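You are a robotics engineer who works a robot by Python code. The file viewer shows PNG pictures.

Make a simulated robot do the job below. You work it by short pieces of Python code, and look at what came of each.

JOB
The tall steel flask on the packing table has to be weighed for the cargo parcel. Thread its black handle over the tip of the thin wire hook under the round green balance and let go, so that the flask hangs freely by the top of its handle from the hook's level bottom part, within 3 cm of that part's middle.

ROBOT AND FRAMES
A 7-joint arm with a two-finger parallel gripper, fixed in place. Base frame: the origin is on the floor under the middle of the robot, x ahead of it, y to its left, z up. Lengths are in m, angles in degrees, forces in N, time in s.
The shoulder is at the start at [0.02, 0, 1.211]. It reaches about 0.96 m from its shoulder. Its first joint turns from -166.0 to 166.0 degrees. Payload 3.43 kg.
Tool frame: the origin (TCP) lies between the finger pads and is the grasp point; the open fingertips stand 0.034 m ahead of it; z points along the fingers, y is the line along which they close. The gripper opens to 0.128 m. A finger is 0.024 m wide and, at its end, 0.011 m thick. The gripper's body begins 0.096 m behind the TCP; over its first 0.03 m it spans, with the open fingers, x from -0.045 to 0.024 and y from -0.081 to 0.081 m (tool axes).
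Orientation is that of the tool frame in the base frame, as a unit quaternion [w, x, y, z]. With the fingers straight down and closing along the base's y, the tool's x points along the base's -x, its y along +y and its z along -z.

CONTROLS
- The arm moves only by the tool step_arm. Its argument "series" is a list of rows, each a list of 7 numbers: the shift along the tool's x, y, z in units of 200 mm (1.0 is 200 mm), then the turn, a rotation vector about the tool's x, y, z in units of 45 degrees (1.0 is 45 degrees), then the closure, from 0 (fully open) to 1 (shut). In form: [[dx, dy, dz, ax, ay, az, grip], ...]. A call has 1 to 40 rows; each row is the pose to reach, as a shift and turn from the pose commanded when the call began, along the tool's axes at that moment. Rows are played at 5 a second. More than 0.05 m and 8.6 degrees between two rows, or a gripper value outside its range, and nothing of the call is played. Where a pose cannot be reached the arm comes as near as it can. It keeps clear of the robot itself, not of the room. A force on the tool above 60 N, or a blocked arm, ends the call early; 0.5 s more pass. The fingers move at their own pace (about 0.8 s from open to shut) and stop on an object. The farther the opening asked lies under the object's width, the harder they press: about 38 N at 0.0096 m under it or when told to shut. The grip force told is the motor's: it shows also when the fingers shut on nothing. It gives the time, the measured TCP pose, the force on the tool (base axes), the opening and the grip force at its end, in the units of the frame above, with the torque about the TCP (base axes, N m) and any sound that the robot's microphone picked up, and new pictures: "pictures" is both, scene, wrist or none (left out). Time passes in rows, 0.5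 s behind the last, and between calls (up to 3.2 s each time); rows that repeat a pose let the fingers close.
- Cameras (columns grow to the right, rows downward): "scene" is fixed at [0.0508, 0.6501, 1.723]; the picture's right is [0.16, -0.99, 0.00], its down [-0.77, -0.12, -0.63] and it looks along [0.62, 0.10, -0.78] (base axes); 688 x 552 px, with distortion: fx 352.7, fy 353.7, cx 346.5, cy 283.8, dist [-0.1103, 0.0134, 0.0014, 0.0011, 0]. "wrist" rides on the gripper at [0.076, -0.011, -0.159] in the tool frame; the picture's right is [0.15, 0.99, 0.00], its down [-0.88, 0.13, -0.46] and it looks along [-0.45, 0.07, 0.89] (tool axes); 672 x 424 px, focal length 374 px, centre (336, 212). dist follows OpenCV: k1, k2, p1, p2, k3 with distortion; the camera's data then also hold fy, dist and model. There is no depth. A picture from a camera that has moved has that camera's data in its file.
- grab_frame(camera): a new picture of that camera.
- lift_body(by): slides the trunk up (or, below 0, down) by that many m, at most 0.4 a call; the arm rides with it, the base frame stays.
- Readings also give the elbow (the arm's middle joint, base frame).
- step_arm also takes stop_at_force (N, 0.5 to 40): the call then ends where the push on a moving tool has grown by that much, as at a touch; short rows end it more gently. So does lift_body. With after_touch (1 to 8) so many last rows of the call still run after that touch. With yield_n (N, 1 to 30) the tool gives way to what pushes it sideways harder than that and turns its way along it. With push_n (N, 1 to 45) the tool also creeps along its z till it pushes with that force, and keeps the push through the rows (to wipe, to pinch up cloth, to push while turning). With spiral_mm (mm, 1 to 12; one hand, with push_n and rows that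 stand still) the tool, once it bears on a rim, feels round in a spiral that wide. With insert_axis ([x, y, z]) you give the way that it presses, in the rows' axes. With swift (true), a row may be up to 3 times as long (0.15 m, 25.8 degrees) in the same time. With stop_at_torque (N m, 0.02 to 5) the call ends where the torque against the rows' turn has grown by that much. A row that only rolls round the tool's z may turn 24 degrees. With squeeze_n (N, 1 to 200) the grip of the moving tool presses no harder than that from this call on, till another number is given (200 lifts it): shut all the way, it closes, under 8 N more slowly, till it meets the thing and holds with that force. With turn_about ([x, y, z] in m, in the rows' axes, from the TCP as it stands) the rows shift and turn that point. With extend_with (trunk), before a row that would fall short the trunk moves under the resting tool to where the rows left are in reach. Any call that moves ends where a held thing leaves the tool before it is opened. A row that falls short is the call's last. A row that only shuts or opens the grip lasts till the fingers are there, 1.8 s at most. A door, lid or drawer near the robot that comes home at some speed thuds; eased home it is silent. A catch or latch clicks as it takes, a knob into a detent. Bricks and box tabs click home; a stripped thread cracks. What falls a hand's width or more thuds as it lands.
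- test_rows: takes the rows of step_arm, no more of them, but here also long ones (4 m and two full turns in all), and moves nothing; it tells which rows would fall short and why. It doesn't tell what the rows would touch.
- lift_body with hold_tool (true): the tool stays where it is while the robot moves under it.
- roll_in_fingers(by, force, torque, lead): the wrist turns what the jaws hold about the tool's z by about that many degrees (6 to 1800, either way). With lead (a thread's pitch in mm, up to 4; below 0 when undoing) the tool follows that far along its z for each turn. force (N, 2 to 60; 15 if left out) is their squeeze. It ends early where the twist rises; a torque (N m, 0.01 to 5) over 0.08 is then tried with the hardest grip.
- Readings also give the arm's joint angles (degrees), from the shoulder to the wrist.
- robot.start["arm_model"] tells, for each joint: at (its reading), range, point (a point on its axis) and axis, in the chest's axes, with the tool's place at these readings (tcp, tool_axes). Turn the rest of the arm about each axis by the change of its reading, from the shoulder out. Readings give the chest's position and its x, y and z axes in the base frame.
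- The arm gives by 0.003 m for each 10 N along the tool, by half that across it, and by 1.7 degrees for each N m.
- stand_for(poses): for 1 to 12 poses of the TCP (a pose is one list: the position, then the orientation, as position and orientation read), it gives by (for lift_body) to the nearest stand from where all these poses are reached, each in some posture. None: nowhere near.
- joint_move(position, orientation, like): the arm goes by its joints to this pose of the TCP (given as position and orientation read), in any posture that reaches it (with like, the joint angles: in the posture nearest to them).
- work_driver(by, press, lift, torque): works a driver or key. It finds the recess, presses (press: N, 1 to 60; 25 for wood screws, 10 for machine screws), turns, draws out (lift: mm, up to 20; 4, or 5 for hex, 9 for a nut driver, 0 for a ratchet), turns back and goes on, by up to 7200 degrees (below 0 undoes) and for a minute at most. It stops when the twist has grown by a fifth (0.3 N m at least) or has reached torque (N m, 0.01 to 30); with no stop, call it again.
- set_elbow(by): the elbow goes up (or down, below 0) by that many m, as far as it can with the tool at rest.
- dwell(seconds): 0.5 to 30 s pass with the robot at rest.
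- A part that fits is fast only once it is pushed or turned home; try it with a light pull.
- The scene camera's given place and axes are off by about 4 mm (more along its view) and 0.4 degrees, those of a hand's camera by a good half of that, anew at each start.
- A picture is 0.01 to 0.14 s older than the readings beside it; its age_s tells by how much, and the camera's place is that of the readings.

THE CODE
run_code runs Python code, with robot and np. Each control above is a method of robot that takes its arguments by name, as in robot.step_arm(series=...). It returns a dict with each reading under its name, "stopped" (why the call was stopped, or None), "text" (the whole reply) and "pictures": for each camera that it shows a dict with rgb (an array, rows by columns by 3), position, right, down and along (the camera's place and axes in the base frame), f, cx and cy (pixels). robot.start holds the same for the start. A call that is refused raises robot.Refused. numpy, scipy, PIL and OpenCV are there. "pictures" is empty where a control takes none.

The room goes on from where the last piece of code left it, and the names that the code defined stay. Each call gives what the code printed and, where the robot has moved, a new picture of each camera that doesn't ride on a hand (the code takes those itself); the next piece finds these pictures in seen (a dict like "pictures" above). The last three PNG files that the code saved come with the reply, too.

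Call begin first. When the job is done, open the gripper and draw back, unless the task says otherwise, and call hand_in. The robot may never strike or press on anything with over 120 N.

Request:
begin()

```text
The code runs in /workdir/runs/start0.
clock: 0.0
position: [0.3471, 0.2621, 1.2809]
orientation: [0.0, 0.001, 1.0, 0.0]
wrist_force: [0.0, -0.6, 0.2]
moment: [0.01, 0.0, 0.03]
finger_gap: 0.128
gripper_force: 0.1
joint angles: [-35.6, 5.4, 3.5, 96.2, -0.3, 78.4, 39.1]
elbow: [0.0759, 0.0436, 1.5667]
trunk travel left (down, up): [-0.275, 0.049]
chest position: [0.0007, 0.0002, 1.2112]
chest axes: [[1.0, 0.0, 0.0], [0.0, 1.0, 0.0], [0.0, 0.0, 1.0]]
at 0 s; pictures: scene
```

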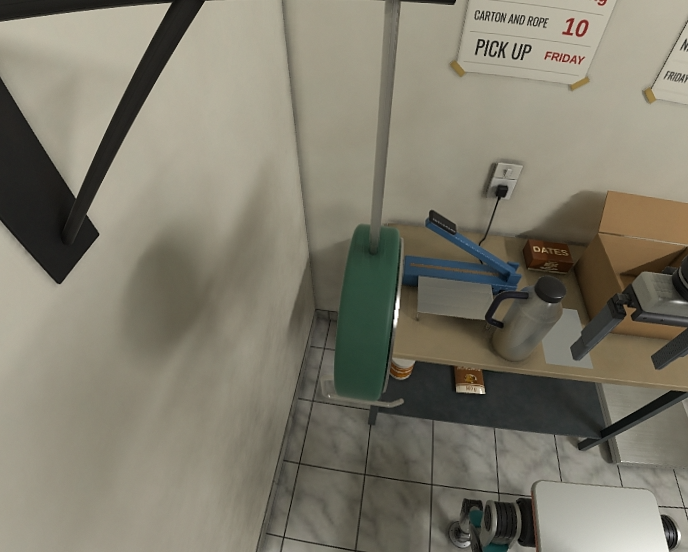

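```python
from PIL import Image
import json
s=robot.start
for k,v in s.items():
    if k!='pictures': print(k, v)
print(s['pictures'].keys())
for c in s['pictures']:
    print(c,{k:v for k,v in s['pictures'][c].items() if k!='rgb'})
w=robot.grab_frame(camera='wrist')
print(w['text'])
p=w['pictures']['wrist']
print({k:v for k,v in p.items() if k!='rgb'})
Image.fromarray(p['rgb']).save('w0.png')
im=Image.fromarray(s['pictures']['scene']['rgb'])
im.resize((1376,1104),Image.LANCZOS).save('s0.png')
```

```text
stopped None
text clock: 0.0
position: [0.3471, 0.2621, 1.2809]
orientation: [0.0, 0.001, 1.0, 0.0]
wrist_force: [0.0, -0.6, 0.2]
moment: [0.01, 0.0, 0.03]
finger_gap: 0.128
gripper_force: 0.1
joint angles: [-35.6, 5.4, 3.5, 96.2, -0.3, 78.4, 39.1]
elbow: [0.0759, 0.0436, 1.5667]
trunk travel left (down, up): [-0.275, 0.049]
chest position: [0.0007, 0.0002, 1.2112]
chest axes: [[1.0, 0.0, 0.0], [0.0, 1.0, 0.0], [0.0, 0.0, 1.0]]
clock 0.0
position [0.3471, 0.2621, 1.2809]
orientation [0.0, 0.001, 1.0, 0.0]
wrist_force [0.0, -0.6, 0.2]
moment [0.01, 0.0, 0.03]
finger_gap 0.128
gripper_force 0.1
joint angles [-35.6, 5.4, 3.5, 96.2, -0.3, 78.4, 39.1]
elbow [0.0759, 0.0436, 1.5667]
trunk travel left (down, up) [-0.275, 0.049]
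chest position [0.0007, 0.0002, 1.2112]
chest axes [[1.0, 0.0, 0.0], [0.0, 1.0, 0.0], [0.0, 0.0, 1.0]]
arm_model {'at': [-35.58, 5.38, 3.48, 96.22, -0.33, 78.41, 39.11], 'range': [[-164.0, 164.0], [-84.0, 118.0], [-147.0, 147.0], [2.0, 147.0], [-164.0, 164.0], [-115.0, 115.0], [-172.0, 172.0]], 'point': [[0.02, 0.0, -0.15], [0.02, 0.0, 0.0], [0.0282, 0.0059, 0.1075], [0.0753, 0.0422, 0.355], [0.1662, 0.1159, 0.3678], [0.3471, 0.2629, 0.32], [0.3471, 0.2629, 0.25]], 'axis': [[0.0, 0.0, -1.0], [-0.5819, 0.8133, 0.0], [0.0763, 0.0546, 0.9956], [-0.63, 0.7766, 0.0057], [0.7601, 0.618, -0.201], [-0.6309, 0.7759, 0.0], [0.0, -0.0001, -1.0]], 'slides': [False, False, False, False, False, False, False], 'tcp': [0.347, 0.2629, 0.069], 'tool_axes': [[-1.0, 0.0, 0.0], [0.0, 1.0, -0.0001], [0.0, -0.0001, -1.0]]}
dict_keys(['scene', 'wrist'])
scene {'position': array([0.0508, 0.6501, 1.723 ]), 'right': array([ 0.1551, -0.9879,  0.    ]), 'down': array([-0.7708, -0.121 , -0.6255]), 'along': array([ 0.6179,  0.097 , -0.7802]), 'f': 352.7, 'cx': 346.5, 'cy': 283.8, 'fy': 353.7, 'dist': array([-0.1103,  0.0134,  0.0014,  0.0011,  0.    ]), 'model': 'radial', 'age_s': 0.048}
wrist {'position': array([0.271 , 0.2516, 1.4393]), 'right': array([-1.461e-01,  9.892e-01,  7.000e-04]), 'down': array([0.8804, 0.1298, 0.4561]), 'along': array([ 0.4512,  0.0672, -0.8899]), 'f': 373.9, 'cx': 336.0, 'cy': 212.0, 'age_s': 0.043}
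taken
{'position': array([0.271 , 0.2516, 1.4393]), 'right': array([-1.461e-01,  9.892e-01,  7.000e-04]), 'down': array([0.8804, 0.1298, 0.4561]), 'along': array([ 0.4512,  0.0672, -0.8899]), 'f': 373.9, 'cx': 336.0, 'cy': 212.0, 'age_s': 0.043}
at 0 s; pictures: w0.png, s0.png
```

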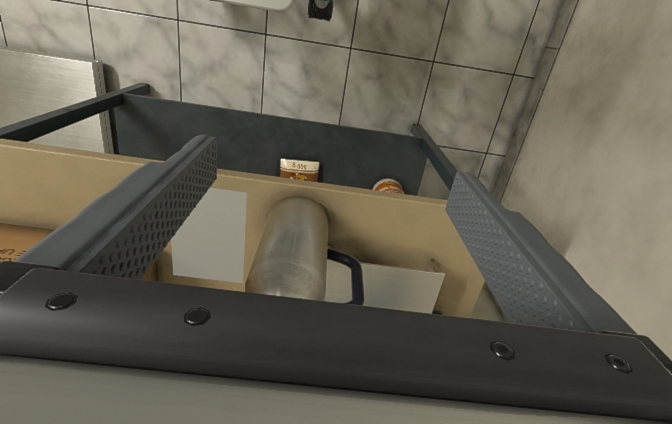

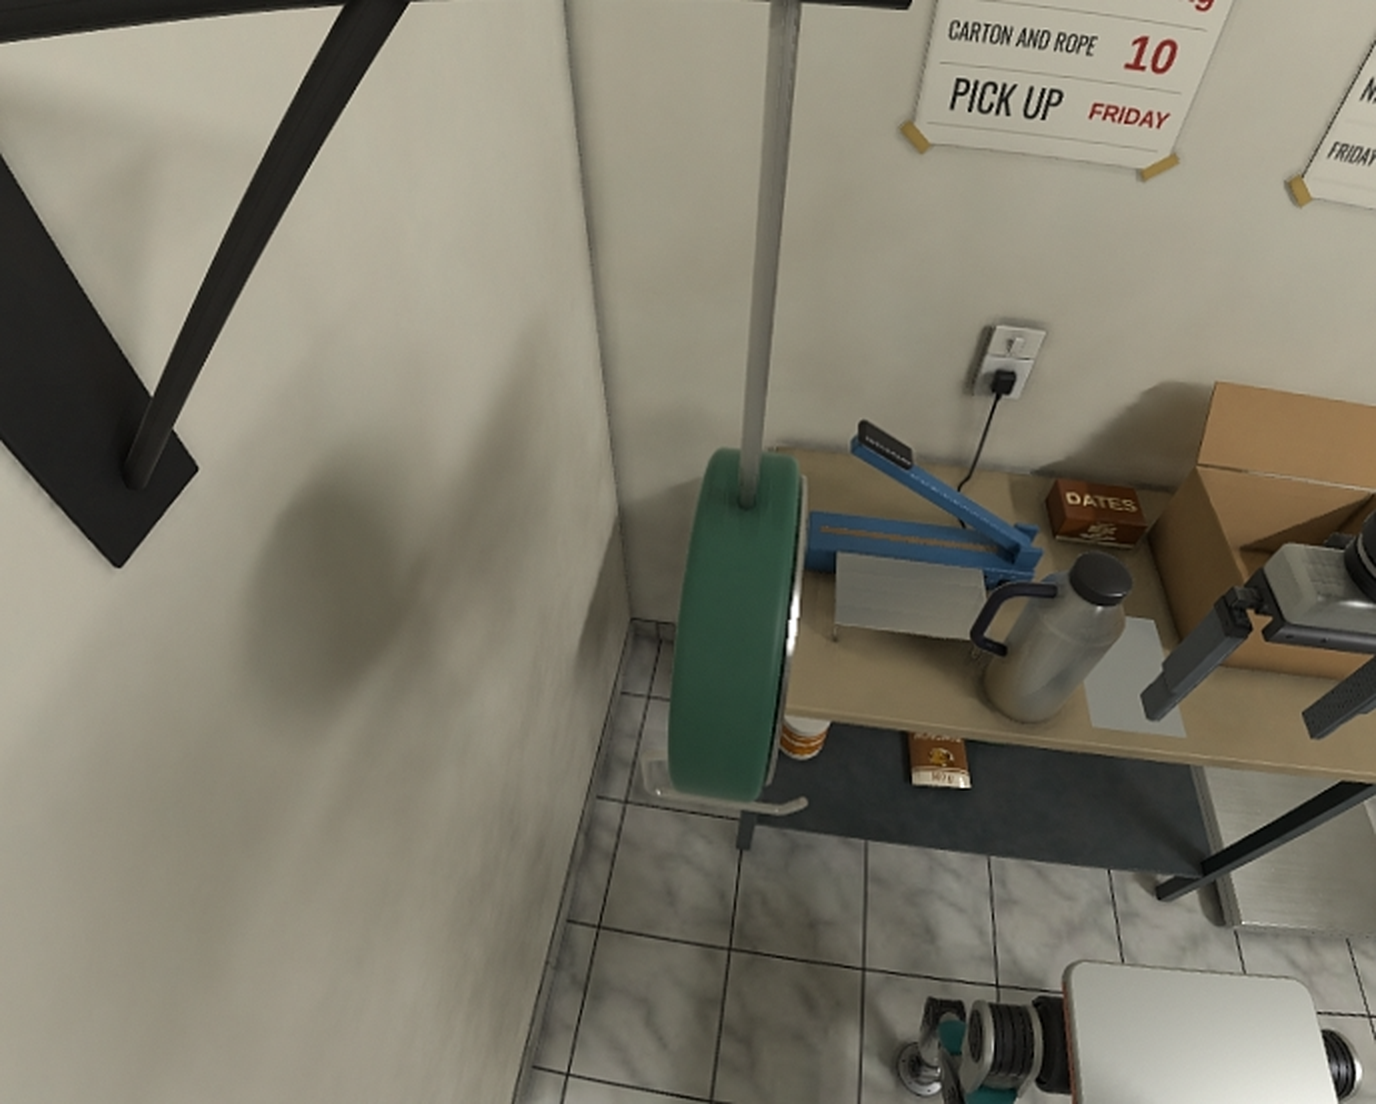

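```python
import cv2
from scipy.spatial.transform import Rotation as Rot, Slerp
np.set_printoptions(precision=4,suppress=True)
def q2R(q): return Rot.from_quat([q[1],q[2],q[3],q[0]]).as_matrix()
def R2q(R):
    x,y,z,w=Rot.from_matrix(R).as_quat(); return [float(w),float(x),float(y),float(z)]
def ray(p,u,v):
    K=np.array([[p['f'],0,p['cx']],[0,p.get('fy',p['f']),p['cy']],[0,0,1.]])
    d=np.array(p.get('dist',np.zeros(5)),float)
    xy=cv2.undistortPointsIter(np.array([[[u,v]]],float),K,d,None,None,(cv2.TERM_CRITERIA_COUNT|cv2.TERM_CRITERIA_EPS,100,1e-9))[0,0]
    r=p['along']+xy[0]*p['right']+xy[1]*p['down']
    return np.array(p['position']),r/np.linalg.norm(r)
def proj(p,X):
    X=np.atleast_2d(X)-p['position']
    c=np.stack([X@p['right'],X@p['down'],X@p['along']],1)
    K=np.array([[p['f'],0,p['cx']],[0,p.get('fy',p['f']),p['cy']],[0,0,1.]])
    d=np.array(p.get('dist',np.zeros(5)),float)
    return cv2.projectPoints(c,np.zeros(3),np.zeros(3),K,d)[0][:,0]
def tri(obs):
    A=np.zeros((3,3));b=np.zeros(3)
    for p,u,v in obs:
        o,d=ray(p,u,v);M=np.eye(3)-np.outer(d,d);A+=M;b+=M@o
    X=np.linalg.solve(A,b)
    return X,[np.round(proj(p,X)[0]-[u,v],1) for p,u,v in obs]
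def onz(p,u,v,z):
    o,d=ray(p,u,v);return o+d*(z-o[2])/d[2]
def crop(p,box,k,name,grid=True):
    im=p['rgb'] if isinstance(p,dict) else p
    x0,y0,x1,y1=box
    c=cv2.resize(im[y0:y1,x0:x1],None,fx=k,fy=k,interpolation=cv2.INTER_CUBIC).copy()
    if grid:
        st=10 if k>=5 else 20 if k>=3 else 50
        for x in range((x0//st+1)*st,x1,st):
            X=int((x-x0+.5)*k);cv2.line(c,(X,0),(X,8),(255,0,0),1);cv2.putText(c,str(x),(X-12,20),0,0.4,(255,0,0),1)
        for y in range((y0//st+1)*st,y1,st):
            Y=int((y-y0+.5)*k);cv2.line(c,(0,Y),(8,Y),(255,0,0),1);cv2.putText(c,str(y),(10,Y+4),0,0.4,(255,0,0),1)
    Image.fromarray(c).save(name)
S0=s['pictures']['scene'];W0=p
crop(S0,(300,350,420,430),8,'a.png')
crop(S0,(470,260,610,380),7,'b.png')
crop(W0,(220,170,400,320),6,'c.png')
print(tri([(S0,516,359),(W0,301,198)]))
print(tri([(S0,592,367),(W0,190,188)]))
print(tri([(S0,546,363),(W0,246,192)]))
```

```text
(array([0.5758, 0.2308, 0.8039]), [array([0.1, 0.7]), array([0.1, 1.1])])
(array([0.5417, 0.0521, 0.88  ]), [array([-0.3, -1.4]), array([-0.3, -2.3])])
(array([0.595 , 0.1215, 0.7688]), [array([0.1, 0.6]), array([0.1, 0.9])])
at 0 s; pictures: a.png, b.png, c.png
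```

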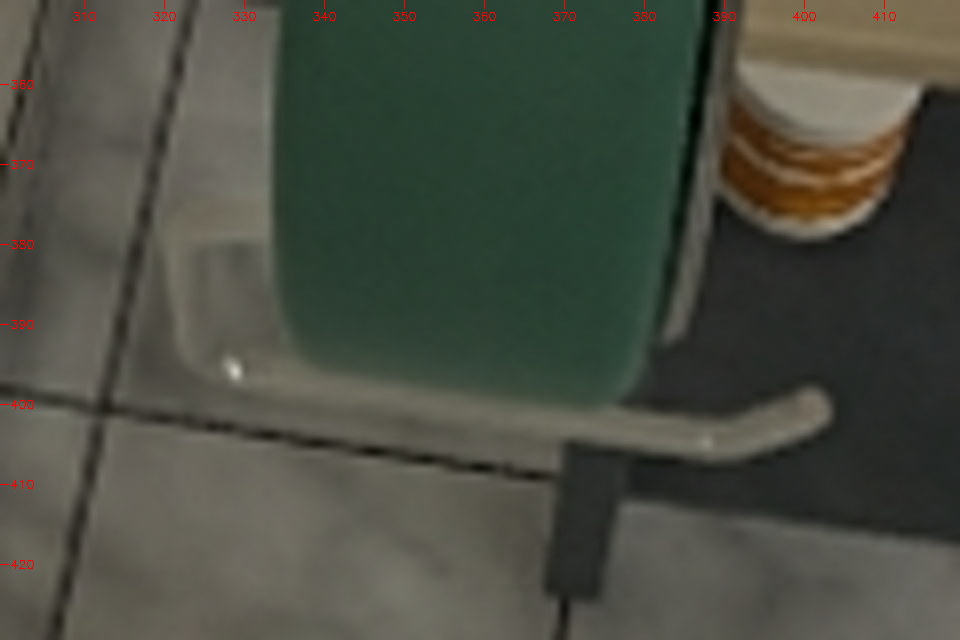

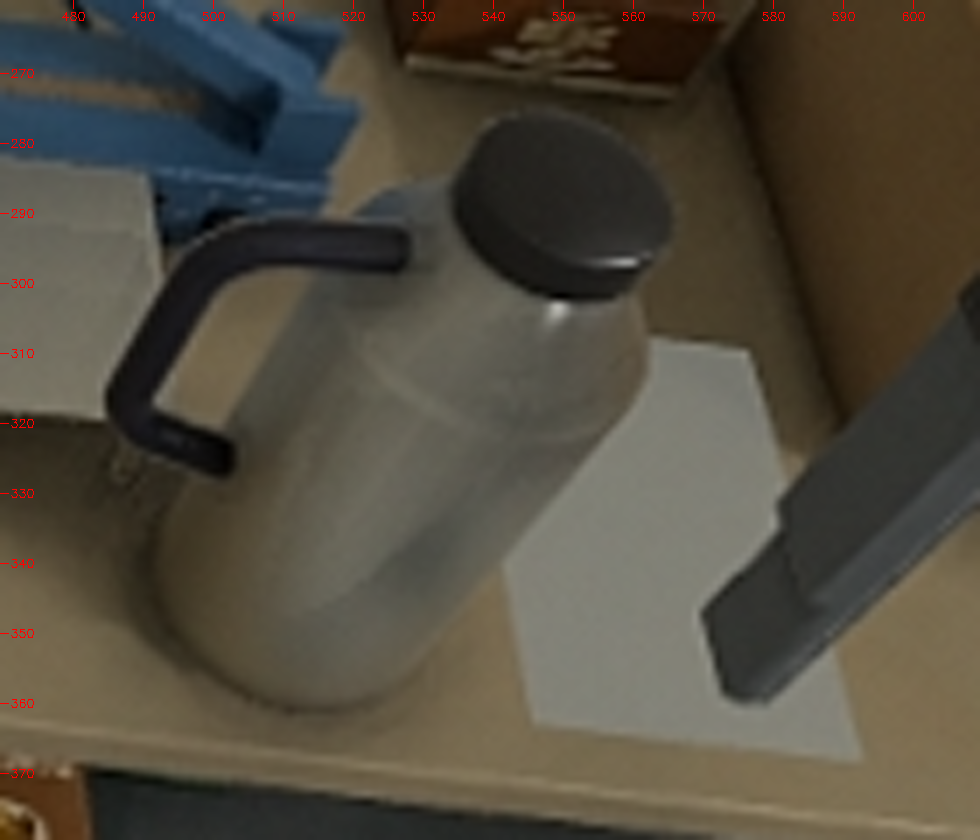

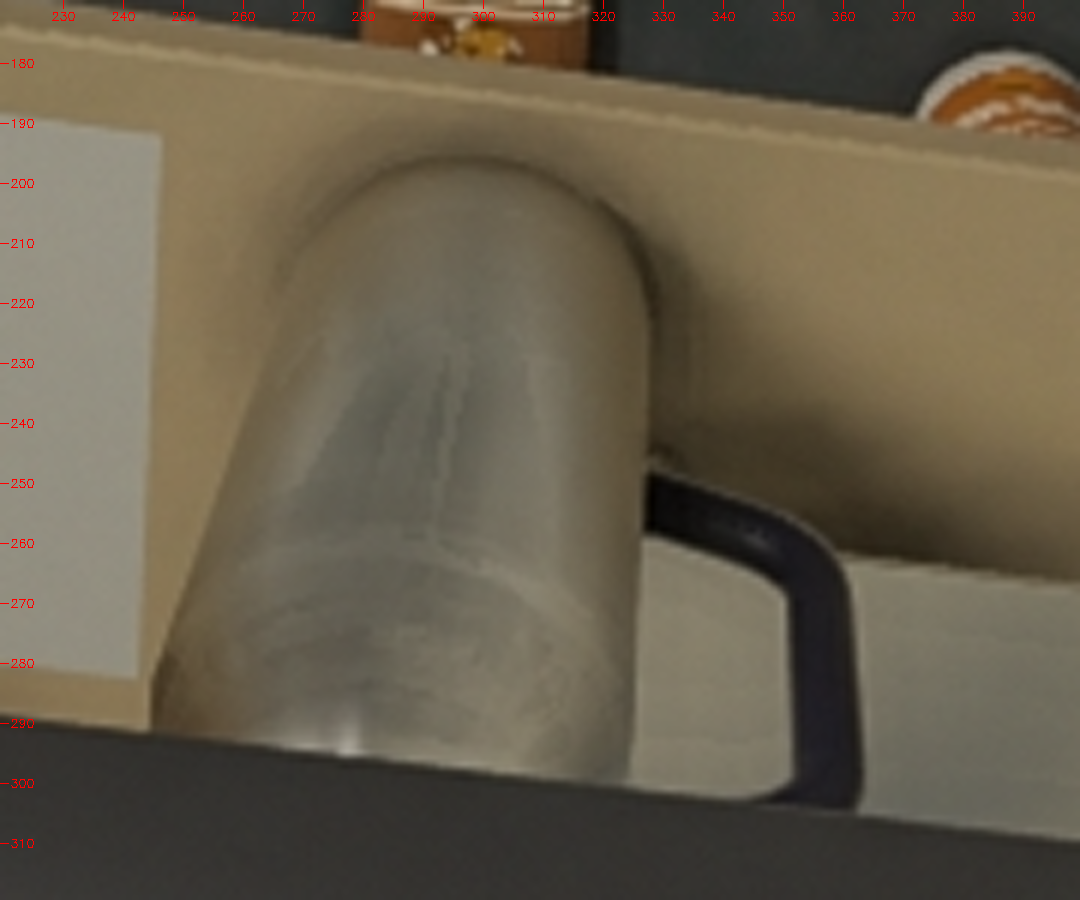

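```python
last=dict(s)
CP=np.array(s['position']);CR=q2R(s['orientation']);GR=0.0
def show(r):
    print('t',r['clock'],'P',r['position'],'q',r['orientation'],'F',r['wrist_force'],'M',r['moment'],'gap',r['finger_gap'],'gf',r['gripper_force'],'\n  J',r['joint angles'],'elb',r['elbow'],'chest',r['chest position'][2],'stopped',r['stopped'])
def mkrows(P,R,g=None,vs=0.035,va=6.5,hold=0,P0=None,R0=None,nmin=1,ease=True):
    P0=CP if P0 is None else P0;R0=CR if R0 is None else R0
    g=GR if g is None else g
    d=R0.T@(np.array(P)-P0);rv=Rot.from_matrix(R0.T@R).as_rotvec(degrees=True)
    k=1.3 if ease else 1
    n=max(nmin,int(np.ceil(k*max(np.linalg.norm(d)/vs,np.linalg.norm(rv)/va))))
    rows=[]
    for i in range(1,n+1):
        t=i/n
        if ease: t=t-0.3*np.sin(2*np.pi*t)/(2*np.pi)
        rows.append([*(d*t/0.2),*(rv*t/45),g])
    rows+= [rows[-1]]*hold
    return [[float(x) for x in r] for r in rows]
def sync(r):
    global CP,CR,last
    last=r;CP=np.array(r['position']);CR=q2R(r['orientation'])
def move(P,R=None,g=None,vs=0.035,va=6.5,hold=0,quiet=False,nmin=1,ease=True,**kw):
    global CP,CR,GR,last
    R=CR if R is None else R
    rows=mkrows(P,R,g,vs,va,hold,nmin=nmin,ease=ease)
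    assert len(rows)<=40,len(rows)
    r=robot.step_arm(series=rows,**kw);last=r
    if g is not None: GR=g
    err=np.linalg.norm(np.array(r['position'])-P)
    if r['stopped'] or err>0.012:
        print('!!',r['text']);sync(r)
    else: CP=np.array(P,float);CR=R.copy()
    if not quiet: show(r)
    return r
def test(P,R=None,P0=None,R0=None):
    R=CR if R is None else R
    t=robot.test_rows(series=mkrows(P,R,P0=P0,R0=R0));print(t['text']);return t
def wr(name=None):
    p=robot.grab_frame(camera='wrist')['pictures']['wrist']
    if name: Image.fromarray(p['rgb']).save(name)
    return p
def sc(name=None):
    p=robot.grab_frame(camera='scene')['pictures']['scene']
    if name: Image.fromarray(p['rgb']).save(name)
    return p
def Rz(a): return Rot.from_euler('z',a,degrees=True).as_matrix()
def Ry(a): return Rot.from_euler('y',a,degrees=True).as_matrix()
def Rx(a): return Rot.from_euler('x',a,degrees=True).as_matrix()
RD=np.diag([-1.,1,-1])
R1=Ry(-25)@RD
print(R1)
test([0.45,0.25,1.25],R1)
move([0.45,0.25,1.25],R1)
W1=wr('w1.png')
```

```text
[[-0.9063  0.      0.4226]
 [ 0.      1.      0.    ]
 [-0.4226  0.     -0.9063]]
every row is in reach
t 1.8 P [0.4513, 0.2523, 1.2481] q [0.216, 0.001, 0.976, -0.002] F [0.0, -0.4, 0.4] M [0.01, 0.02, 0.01] gap 0.128 gf 0.1 
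  J [-36.0, 5.7, 2.1, 105.0, -20.1, 51.0, 48.3] elb [0.0774, 0.0429, 1.5664] chest 1.2112 stopped None
at 2 s; pictures: scene, w1.png
```

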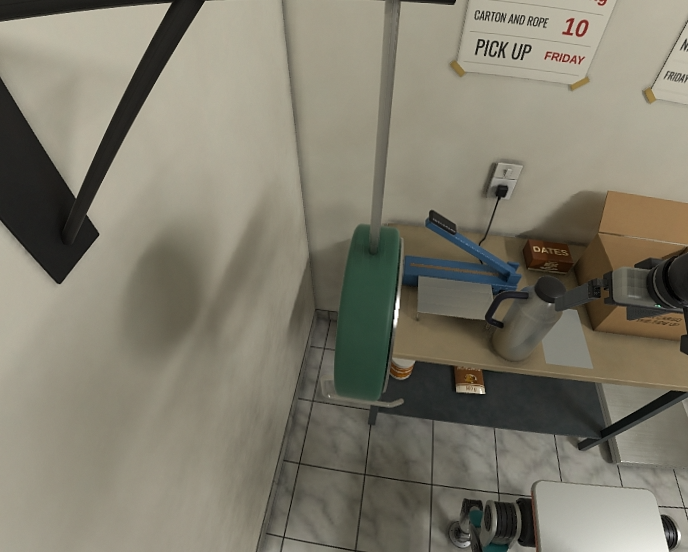

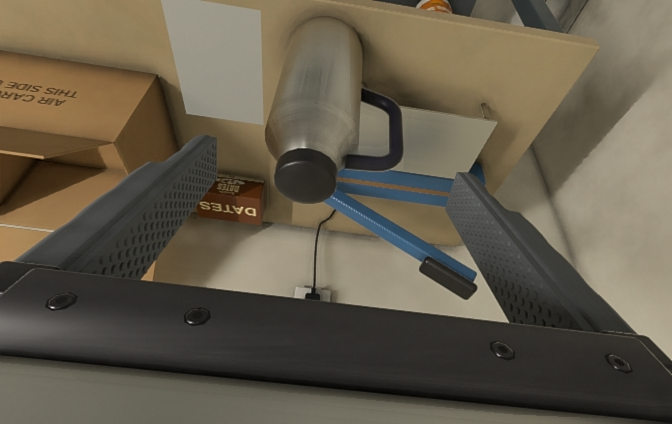

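```python
R2=Rz(-25)@Ry(-25)@RD
move([0.47,0.36,1.2],R2)
W2=wr('w2.png')
R3=Rz(20)@Ry(-35)@RD
move([0.46,0.15,1.13],R3)
W3=wr('w3.png')
```

```text
t 3.4 P [0.4698, 0.3602, 1.1984] q [0.212, 0.212, 0.953, -0.047] F [0.8, 0.6, 0.0] M [0.03, -0.02, -0.02] gap 0.128 gf 0.1 
  J [-48.2, 27.2, 1.2, 83.4, -27.4, 64.8, 85.1] elb [0.1498, 0.1458, 1.518] chest 1.2112 stopped None
t 6.2 P [0.4595, 0.1495, 1.1313] q [0.295, -0.167, 0.939, 0.054] F [0.9, 0.1, -0.6] M [0.0, 0.03, -0.02] gap 0.128 gf 0.1 
  J [-8.0, 3.4, 10.3, 133.8, 5.4, 7.9, -7.2] elb [0.0732, 0.0152, 1.567] chest 1.2112 stopped None
at 6 s; pictures: scene, w2.png, w3.png
```

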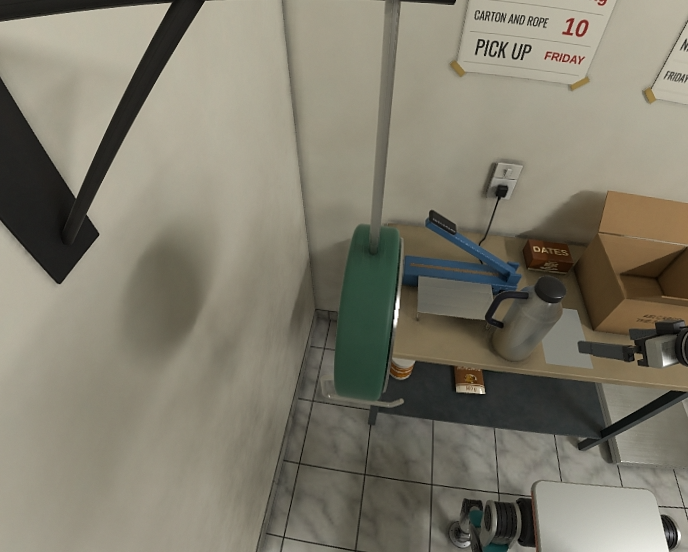

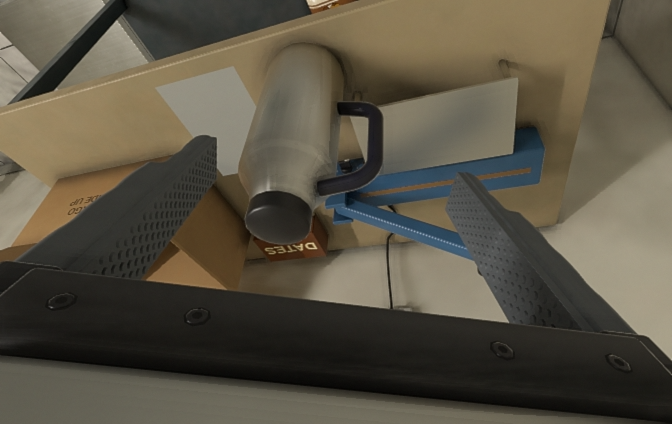

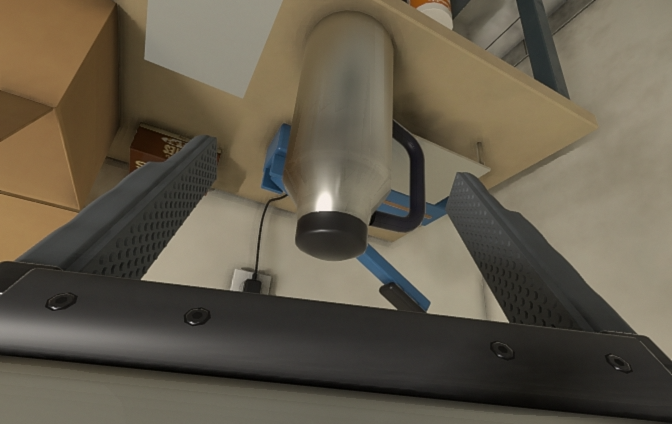

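```python
crop(W1,(250,5,420,215),5,'a.png')
crop(W2,(225,35,395,250),5,'b.png')
crop(W3,(270,5,440,270),4,'c.png')
print('paper',tri([(W1,263,124),(W3,244,97)]))
print('paper',tri([(W1,186,114),(W3,145,59)]))
print('paper',tri([(W1,260,11),(W2,234,67),(W0,246,192),(S0,546,363)]))
print('corner',tri([(W1,599,44),(W3,598,125)]))
```

```text
paper (array([0.8028, 0.1243, 0.7812]), [array([ 0.8, -1. ]), array([-1.2,  0.9])])
paper (array([ 0.806 , -0.025 ,  0.7814]), [array([ 0.9, -0.8]), array([-1.3,  0.8])])
paper (array([0.5953, 0.1209, 0.768 ]), [array([0.3, 0.1]), array([0.1, 0.1]), array([-0.1,  0.9]), array([0.2, 0.6])])
corner (array([0.5569, 0.646 , 0.774 ]), [array([ 0.3, -0.4]), array([-0.4,  0.2])])
at 6 s; pictures: a.png, b.png, c.png
```

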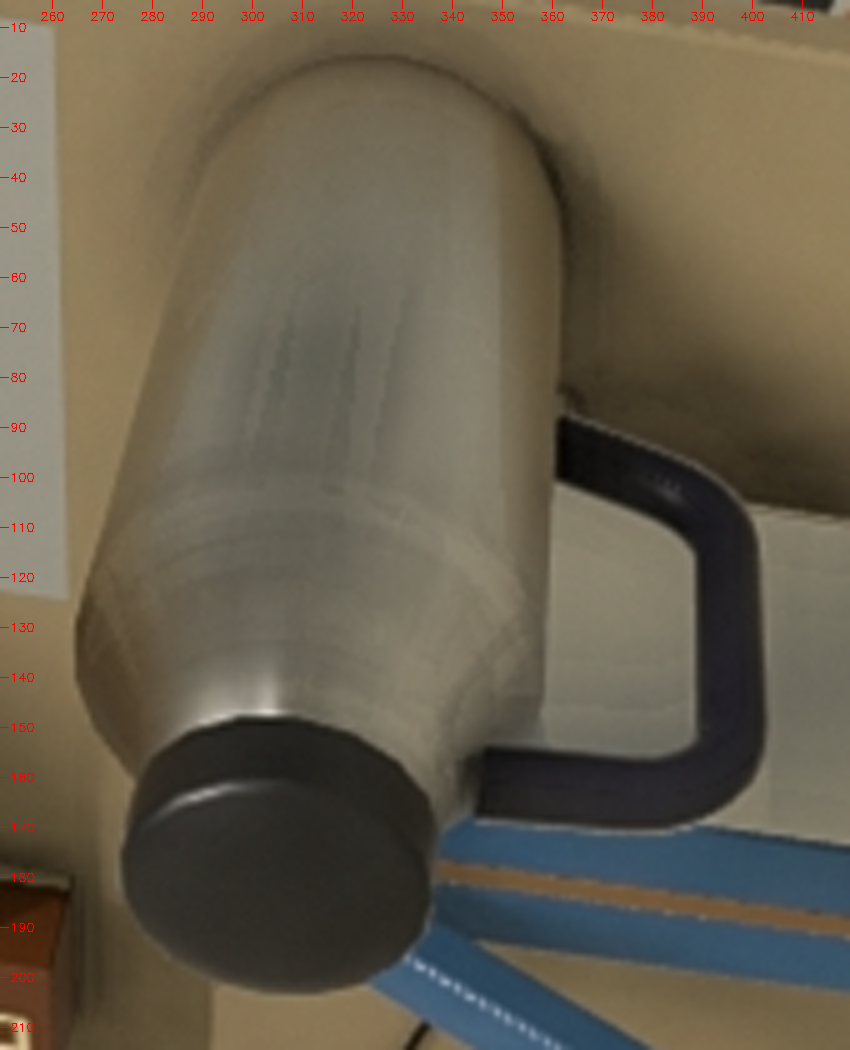

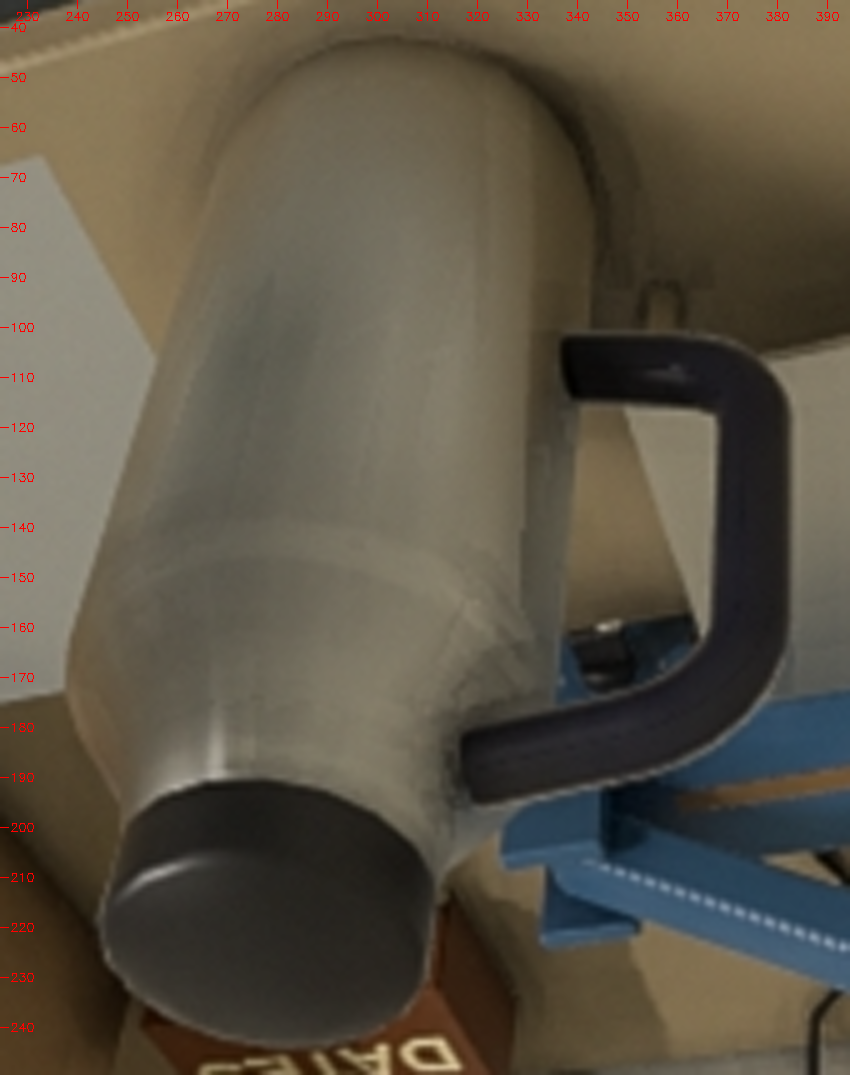

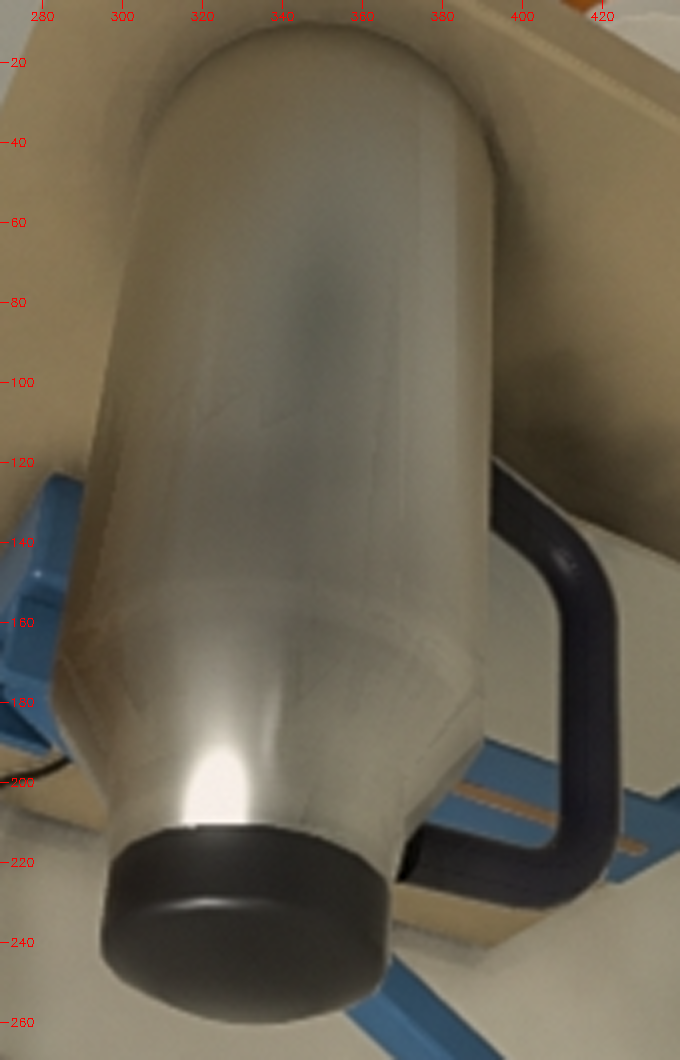

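```python
from scipy.optimize import least_squares
sil=[(W1,361.5,70),(W1,359.5,110),(W1,284,60),(W1,273,100),(W2,343.5,85),(W2,338,150),(W2,259.5,95),(W2,245,142),(W3,392.7,70),(W3,392,110),(W3,297.5,85),(W3,287,145),(W0,327,240),(W0,325,280),(W0,256,250),(S0,543,338),(S0,508,308)]
def f(x):
    out=[]
    for p,u,v in sil:
        o,d=ray(p,u,v);n=np.array([-d[1],d[0]]);n/=np.linalg.norm(n)
        out.append(abs((x[:2]-o[:2])@n)-x[2])
    return out
r=least_squares(f,[0.64,0.21,0.05]);print(r.x,np.round(r.fun*1000,1));FX=r.x
print('cap top',tri([(W1,305,181.5),(W2,277.5,224.5),(W3,330.5,244.5),(S0,550.5,286.5)]))
print('handle top root',tri([(W1,346,161),(W2,318,188),(S0,527,295)]))
print('handle low root',tri([(W1,360,94),(W2,338,108),(S0,502,325)]))
# bottom
for p,u,v in [(W1,325,16),(W2,305,42),(W3,349,10.5),(W0,297,196),(S0,515,361)]:
    o,d=ray(p,u,v)
    ts=np.linspace(0.2,1.4,4000);X=o+ts[:,None]*d;rr=np.linalg.norm(X[:,:2]-FX[:2],axis=1);i=np.argmax(rr<FX[2]);print('bottom',X[i])
# handle vertical bar
vb=[(W1,395.5,120),(W1,395.7,145),(W2,375.3,125),(W2,375,155),(W3,416.7,170),(W3,417,205),(W0,356.5,280),(S0,492,308)]
def f2(x):
    out=[]
    for p,u,v in vb:
        o,d=ray(p,u,v);n=np.array([-d[1],d[0]]);n/=np.linalg.norm(n)
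        out.append(((x[:2]-o[:2])@n))
    return out
r=least_squares(f2,[0.64,0.3]);print(r.x,np.round(r.fun*1000,1));HB=r.x
hd=HB-FX[:2];print(np.linalg.norm(hd),np.degrees(np.arctan2(hd[1],hd[0])))
hd/=np.linalg.norm(hd);hn=np.array([-hd[1],hd[0],0])
def onplane(p,u,v):
    o,d=ray(p,u,v);c=np.array([*FX[:2],0]);t=((c-o)@hn)/(d@hn);X=o+t*d
    return np.array([(X[:2]-FX[:2])@hd,X[2]])
for p,pts in [(W1,[(346,161),(360,162),(378,163.5),(388,161),(394,155),(395.7,145),(395.5,120),(394,110),(387,103),(375,99),(361,94)]),(W2,[(318,188),(335,185),(355,180),(367,173),(374,162),(375,150),(375.3,120),(372,112),(364,108.5),(350,108),(338,108)]),(W3,[(375,217.5),(390,221),(404,224),(413,220),(417,208),(416.7,160),(412,145),(402,133),(393,126)])]:
    print(np.array([onplane(p,*q) for q in pts]).T)
```

```text
[0.6406 0.2294 0.0605] [-1.1 -1.5  1.1  0.7 -0.3 -0.4  1.   0.7  1.4  1.2 -1.  -1.3 -0.9 -1.5
  0.6 -2.4  3.5]
cap top (array([0.641 , 0.2305, 1.0662]), [array([1.8, 0.7]), array([ 1.9, -0.3]), array([-0.7, -1. ]), array([1.6, 0.2])])
handle top root (array([0.6417, 0.2744, 1.0209]), [array([-0.4, -0.2]), array([1.6, 0.6]), array([0.5, 0.4])])
handle low root (array([0.6431, 0.2888, 0.8725]), [array([-0.1, -0.3]), array([0.8, 0.8]), array([0.2, 0.4])])
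bottom [0.5808 0.2214 0.7807]
bottom [0.5835 0.2491 0.7765]
bottom [0.587  0.2016 0.7778]
bottom [0.5807 0.2216 0.7823]
bottom [0.5803 0.2274 0.7878]
[0.6408 0.3417] [ 0.4  1.9  0.2  0.7 -1.8 -1.1  1.1 -2.2]
0.11225813620644226 89.89951322962847
[[0.0454 0.0631 0.0861 0.0991 0.1074 0.1103 0.1118 0.1103 0.1002 0.0821
  0.0608]
 [1.0222 1.0204 1.0185 1.0113 0.9985 0.9786 0.9257 0.903  0.8887 0.8834
  0.8763]]
[[0.0432 0.0641 0.088  0.102  0.1103 0.1115 0.1121 0.1077 0.0967 0.0767
  0.059 ]
 [1.0205 1.0202 1.0176 1.0097 0.9938 0.9737 0.9172 0.8991 0.8877 0.8797
  0.8736]]
[[0.0536 0.074  0.0938 0.1071 0.1135 0.1149 0.1076 0.0913 0.0766]
 [1.0199 1.0181 1.0161 1.0067 0.9881 0.9148 0.893  0.8798 0.8745]]
at 6 s; pictures: none, as the robot has not moved
```

```python
R4=Rz(60)@Ry(-45)@RD
test([0.42,0.27,1.18],R4)
move([0.42,0.27,1.18],R4)
R5=Rz(105)@Ry(-55)@RD
test([0.40,0.33,1.18],R5)
move([0.40,0.33,1.18],R5)
W5=wr('w5.png')
```

```text
every row is in reach
t 8.4 P [0.4216, 0.2712, 1.1797] q [0.33, -0.462, 0.801, 0.192] F [0.4, 0.8, -0.5] M [0.0, -0.02, -0.01] gap 0.128 gf 0.0 
  J [9.0, 3.3, 30.3, 130.1, 70.2, 26.6, -98.7] elb [0.0723, 0.008, 1.5682] chest 1.2112 stopped None
every row is in reach
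t 10.9 P [0.3993, 0.3304, 1.1778] q [-0.281, 0.705, -0.54, -0.364] F [0.5, -0.1, -0.3] M [-0.02, -0.03, 0.02] gap 0.128 gf 0.0 
  J [8.6, 25.0, 31.2, 110.1, 53.0, 56.6, -119.5] elb [0.2009, -0.01, 1.5221] chest 1.2112 stopped None
at 11 s; pictures: scene, w5.png
```

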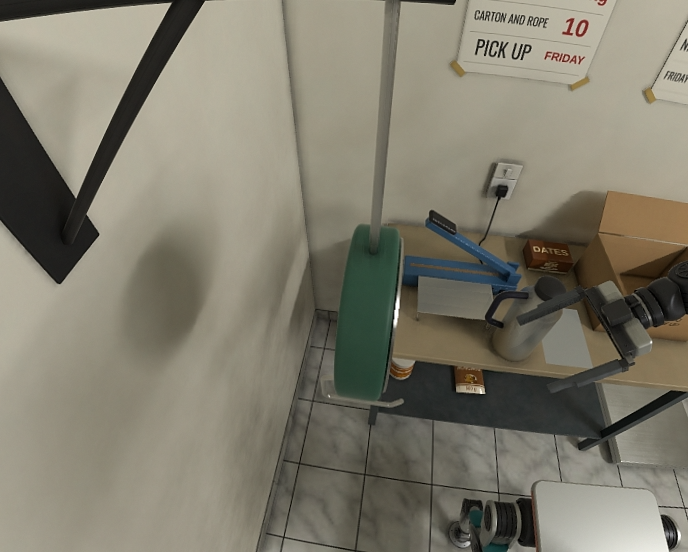

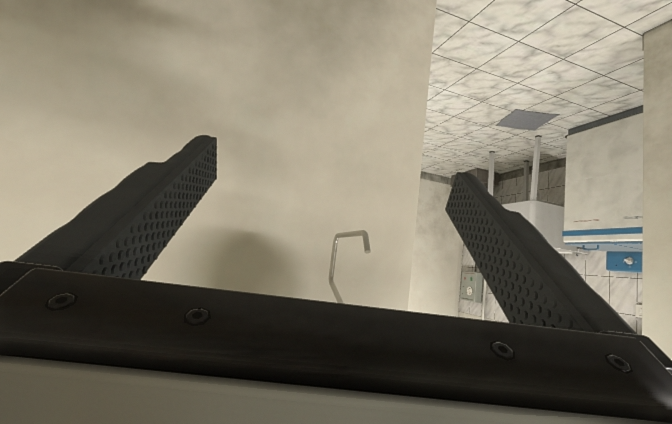

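```python
crop(W5,(310,215,390,310),9,'a.png')
print('tip',tri([(W5,367.5,251),(S0,401.5,400)]))
print('bend1',tri([(W5,365,233),(S0,390,404.5)]))
print('bend2',tri([(W5,336,236),(S0,324,395)]))
print('bend3',tri([(W5,331,280),(S0,321,377)]))
```

```text
tip (array([0.2616, 0.5958, 1.1828]), [array([-0.1,  0. ]), array([0. , 0.1])])
bend1 (array([0.2606, 0.6115, 1.1591]), [array([-0.,  0.]), array([0., 0.])])
bend2 (array([0.2608, 0.7209, 1.1588]), [array([ 0.5, -0.1]), array([-0.1, -0.5])])
bend3 (array([0.2608, 0.7216, 1.2281]), [array([-0.2,  0.1]), array([0. , 0.2])])
at 11 s; pictures: a.png
```

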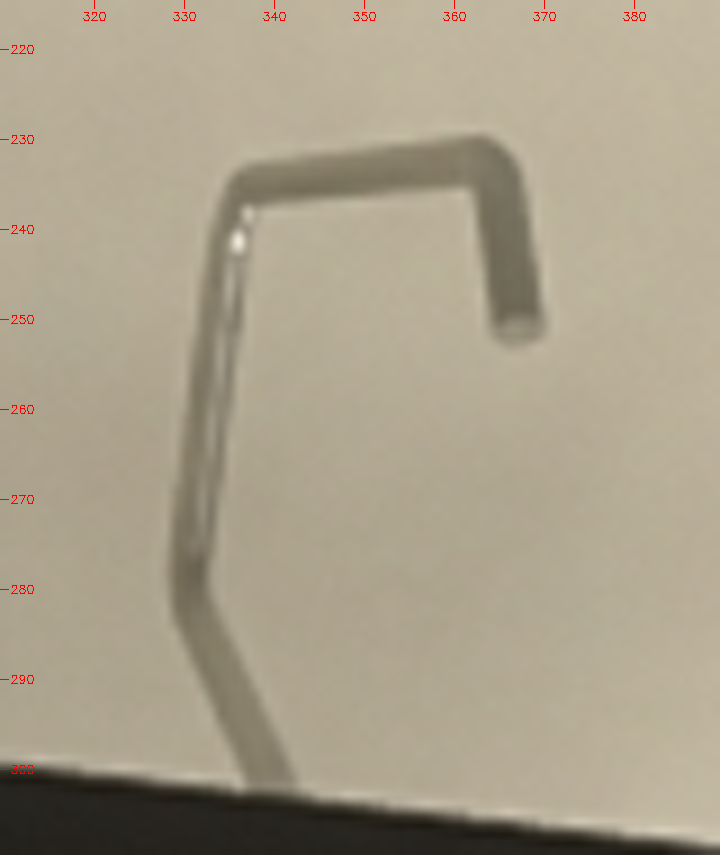

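```python
R6=Rz(120)@Ry(-75)@RD
test([0.41,0.45,1.24],R6)
move([0.41,0.45,1.24],R6)
W6=wr('w6.png')
R7=Rz(90)@Ry(-75)@RD
test([0.26,0.44,1.22],R7)
```

```text
every row is in reach
t 12.5 P [0.4088, 0.4483, 1.2397] q [-0.304, 0.69, -0.395, -0.526] F [-0.3, 0.2, 0.0] M [0.0, 0.02, -0.03] gap 0.128 gf 0.1 
  J [-0.5, 44.6, 38.1, 84.9, 53.8, 69.9, -116.1] elb [0.2953, 0.0236, 1.4494] chest 1.2112 stopped None
every row is in reach
at 12 s; pictures: scene, w6.png
```

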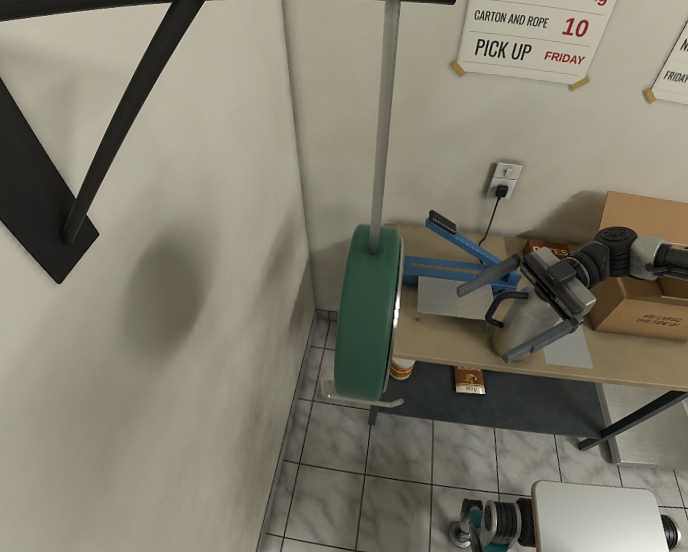

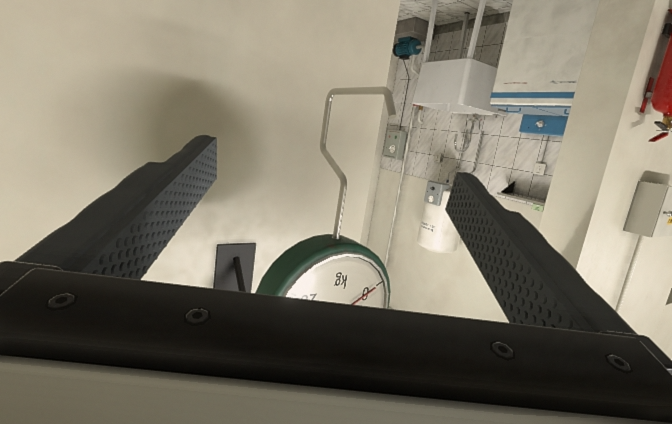

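```python
move([0.26,0.44,1.22],R7)
W7=wr('w7.png')
crop(W6,(300,75,410,250),6,'a.png')
```

```text
t 14.1 P [0.2603, 0.4399, 1.2181] q [-0.429, 0.562, -0.561, -0.431] F [-0.2, 0.0, -0.8] M [0.01, 0.03, 0.0] gap 0.128 gf 0.1 
  J [10.7, 15.1, 54.0, 138.3, 116.8, 46.3, -157.0] elb [0.1371, 0.0038, 1.5508] chest 1.2108 stopped None
at 14 s; pictures: scene, w7.png, a.png
```

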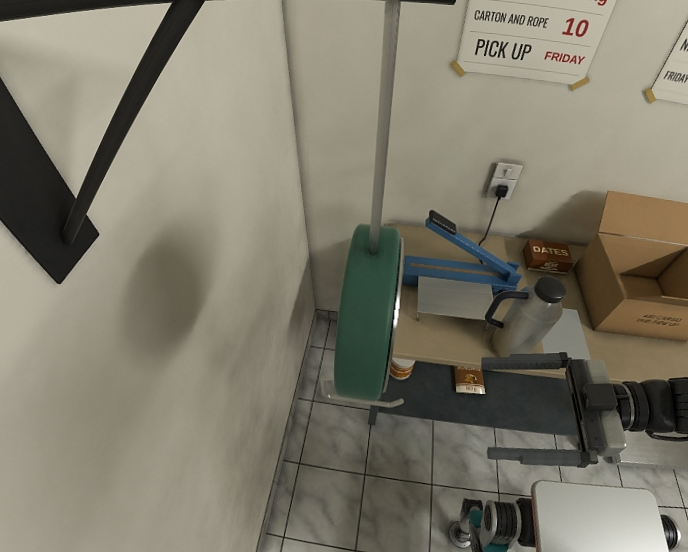

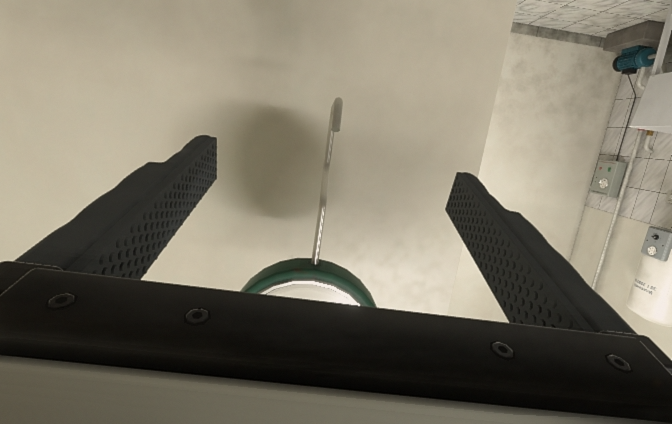

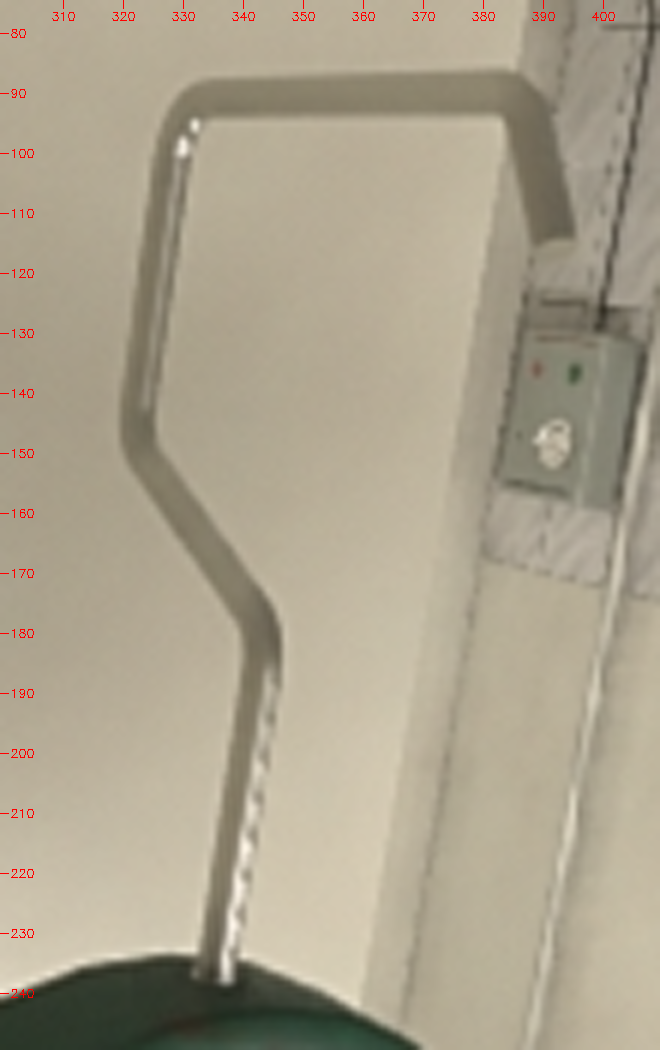

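```python
crop(W7,(300,85,360,275),5,'a.png')
print('tip',tri([(W5,367.3,251),(S0,401.5,400),(W6,392,114.5),(W7,336,129)]))
print('bend1',tri([(W5,364.7,232),(S0,390,404.5),(W6,386,90),(W7,338.7,100)]))
print('bend2',tri([(W5,335.5,235.5),(S0,324,395),(W6,329.7,91)]))
print('bend3',tri([(W5,330.5,280),(S0,321,377),(W6,322,148)]))
def onx(p,u,v,x):
    o,d=ray(p,u,v);return o+d*(x-o[0])/d[0]
print('bend4',onx(W6,344,178,0.261))
print('root',tri([(W6,335.5,238),(W7,315,264)]),onx(W6,335.5,238,0.261))
print('plate',tri([(W6,217,244),(S0,99,234)]),tri([(W6,256,243),(S0,60,284)]))
print('floor corner',onz(S0,317,310,0),onz(S0,257,551,0))
am=s['arm_model']
def fk(q,chest=1.2112):
    T=np.eye(4);pts=[]
    for i in range(7):
        a=np.array(am['axis'][i]);pt=np.array(am['point'][i])
        pts.append((T@[*pt,1])[:3]+[0.0007,0.0002,chest])
        R=Rot.from_rotvec(a/np.linalg.norm(a)*np.radians(q[i]-am['at'][i])).as_matrix()
        Ti=np.eye(4);Ti[:3,:3]=R;Ti[:3,3]=pt-R@pt
        T=T@Ti
    P=(T@[*am['tcp'],1])[:3]+[0.0007,0.0002,chest]
    return P,T[:3,:3]@np.array(am['tool_axes']).T,np.array(pts)
print(fk(last['joint angles']),CR)
```

```text
tip (array([0.2608, 0.5955, 1.1822]), [array([ 0.8, -0.4]), array([0.1, 0.7]), array([-1.1,  0.7]), array([-1.4, -0. ])])
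bend1 (array([0.2606, 0.6111, 1.1575]), [array([ 0.5, -0.2]), array([0.1, 0.4]), array([-0.8, -0.4]), array([-0.7,  0.9])])
bend2 (array([0.2609, 0.7207, 1.1578]), [array([ 1. , -0.3]), array([ 0.1, -0.3]), array([-1. ,  0.2])])
bend3 (array([0.2606, 0.7213, 1.2281]), [array([0.6, 0.1]), array([0.2, 0.4]), array([-1.1,  0. ])])
bend4 [0.261  0.6591 1.256 ]
root (array([0.2596, 0.66  , 1.3291]), [array([-0. , -0.1]), array([-0. ,  0.1])]) [0.261  0.6579 1.3285]
plate (array([0.3002, 0.9947, 1.4468]), [array([ 0.1, -0.1]), array([ 0. , -0.3])]) (array([0.2214, 0.9935, 1.4473]), [array([ 0.2, -0.1]), array([-0. , -0.4])])
floor corner [1.1926 1.0061 0.    ] [-0.018   1.0106  0.    ]
(array([0.2604, 0.4405, 1.2188]), array([[-0.0002, -1.    , -0.0039],
       [-0.2604, -0.0037,  0.9655],
       [-0.9655,  0.0012, -0.2604]]), array([[ 0.0207,  0.0002,  1.0612],
       [ 0.0207,  0.0002,  1.2112],
       [ 0.0483, -0.005 ,  1.3155],
       [ 0.1384,  0.0076,  1.5532],
       [ 0.1949,  0.0805,  1.48  ],
       [ 0.2614,  0.1982,  1.2842],
       [ 0.2611,  0.2658,  1.266 ]])) [[-0.     -1.      0.    ]
 [-0.2588  0.      0.9659]
 [-0.9659  0.     -0.2588]]
at 14 s; pictures: a.png
```

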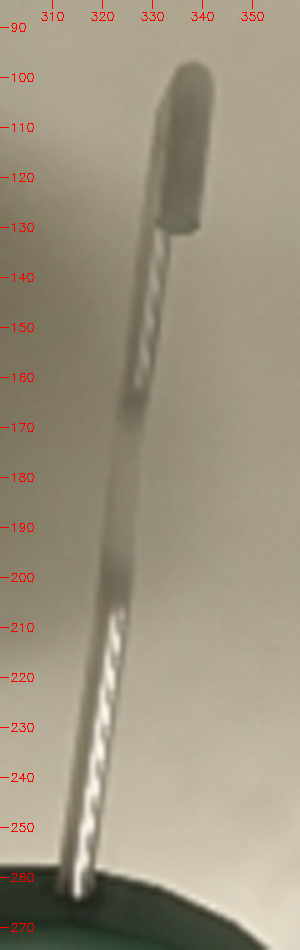

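```python
RG=Ry(-90)@RD
RH=Rz(90)@RG
print(robot.stand_for(poses=[[0.641,0.23,1.052,*R2q(RG)],[0.52,0.23,1.052,*R2q(RG)],[0.35,0.50,1.24,*R2q(RH)],[0.36,0.666,1.13,*R2q(Ry(46)@RH)],[0.36,0.52,1.13,*R2q(Ry(46)@RH)]])['text'])
test([0.42,0.30,1.19],R4)
move([0.42,0.30,1.19],R4)
test([0.46,0.17,1.14],R3)
move([0.46,0.17,1.14],R3)
test([0.52,0.23,1.10],RG)
```

```text
by: 0.0
every row is in reach
t 17.3 P [0.4193, 0.3003, 1.1896] q [0.33, -0.463, 0.8, 0.194] F [0.2, 0.1, 0.0] M [0.03, -0.01, -0.01] gap 0.128 gf 0.0 
  J [17.8, 4.1, 44.4, 127.9, 65.5, 23.2, -90.7] elb [0.0753, 0.0085, 1.5679] chest 1.2108 stopped None
every row is in reach
t 19.6 P [0.4614, 0.1717, 1.1391] q [0.297, -0.168, 0.939, 0.054] F [0.4, 1.2, 0.9] M [-0.01, 0.0, 0.0] gap 0.128 gf 0.0 
  J [-1.7, 3.6, 20.5, 131.9, -11.6, 9.8, 12.3] elb [0.0757, 0.0143, 1.5699] chest 1.2108 stopped None
every row is in reach
at 20 s; pictures: scene
```

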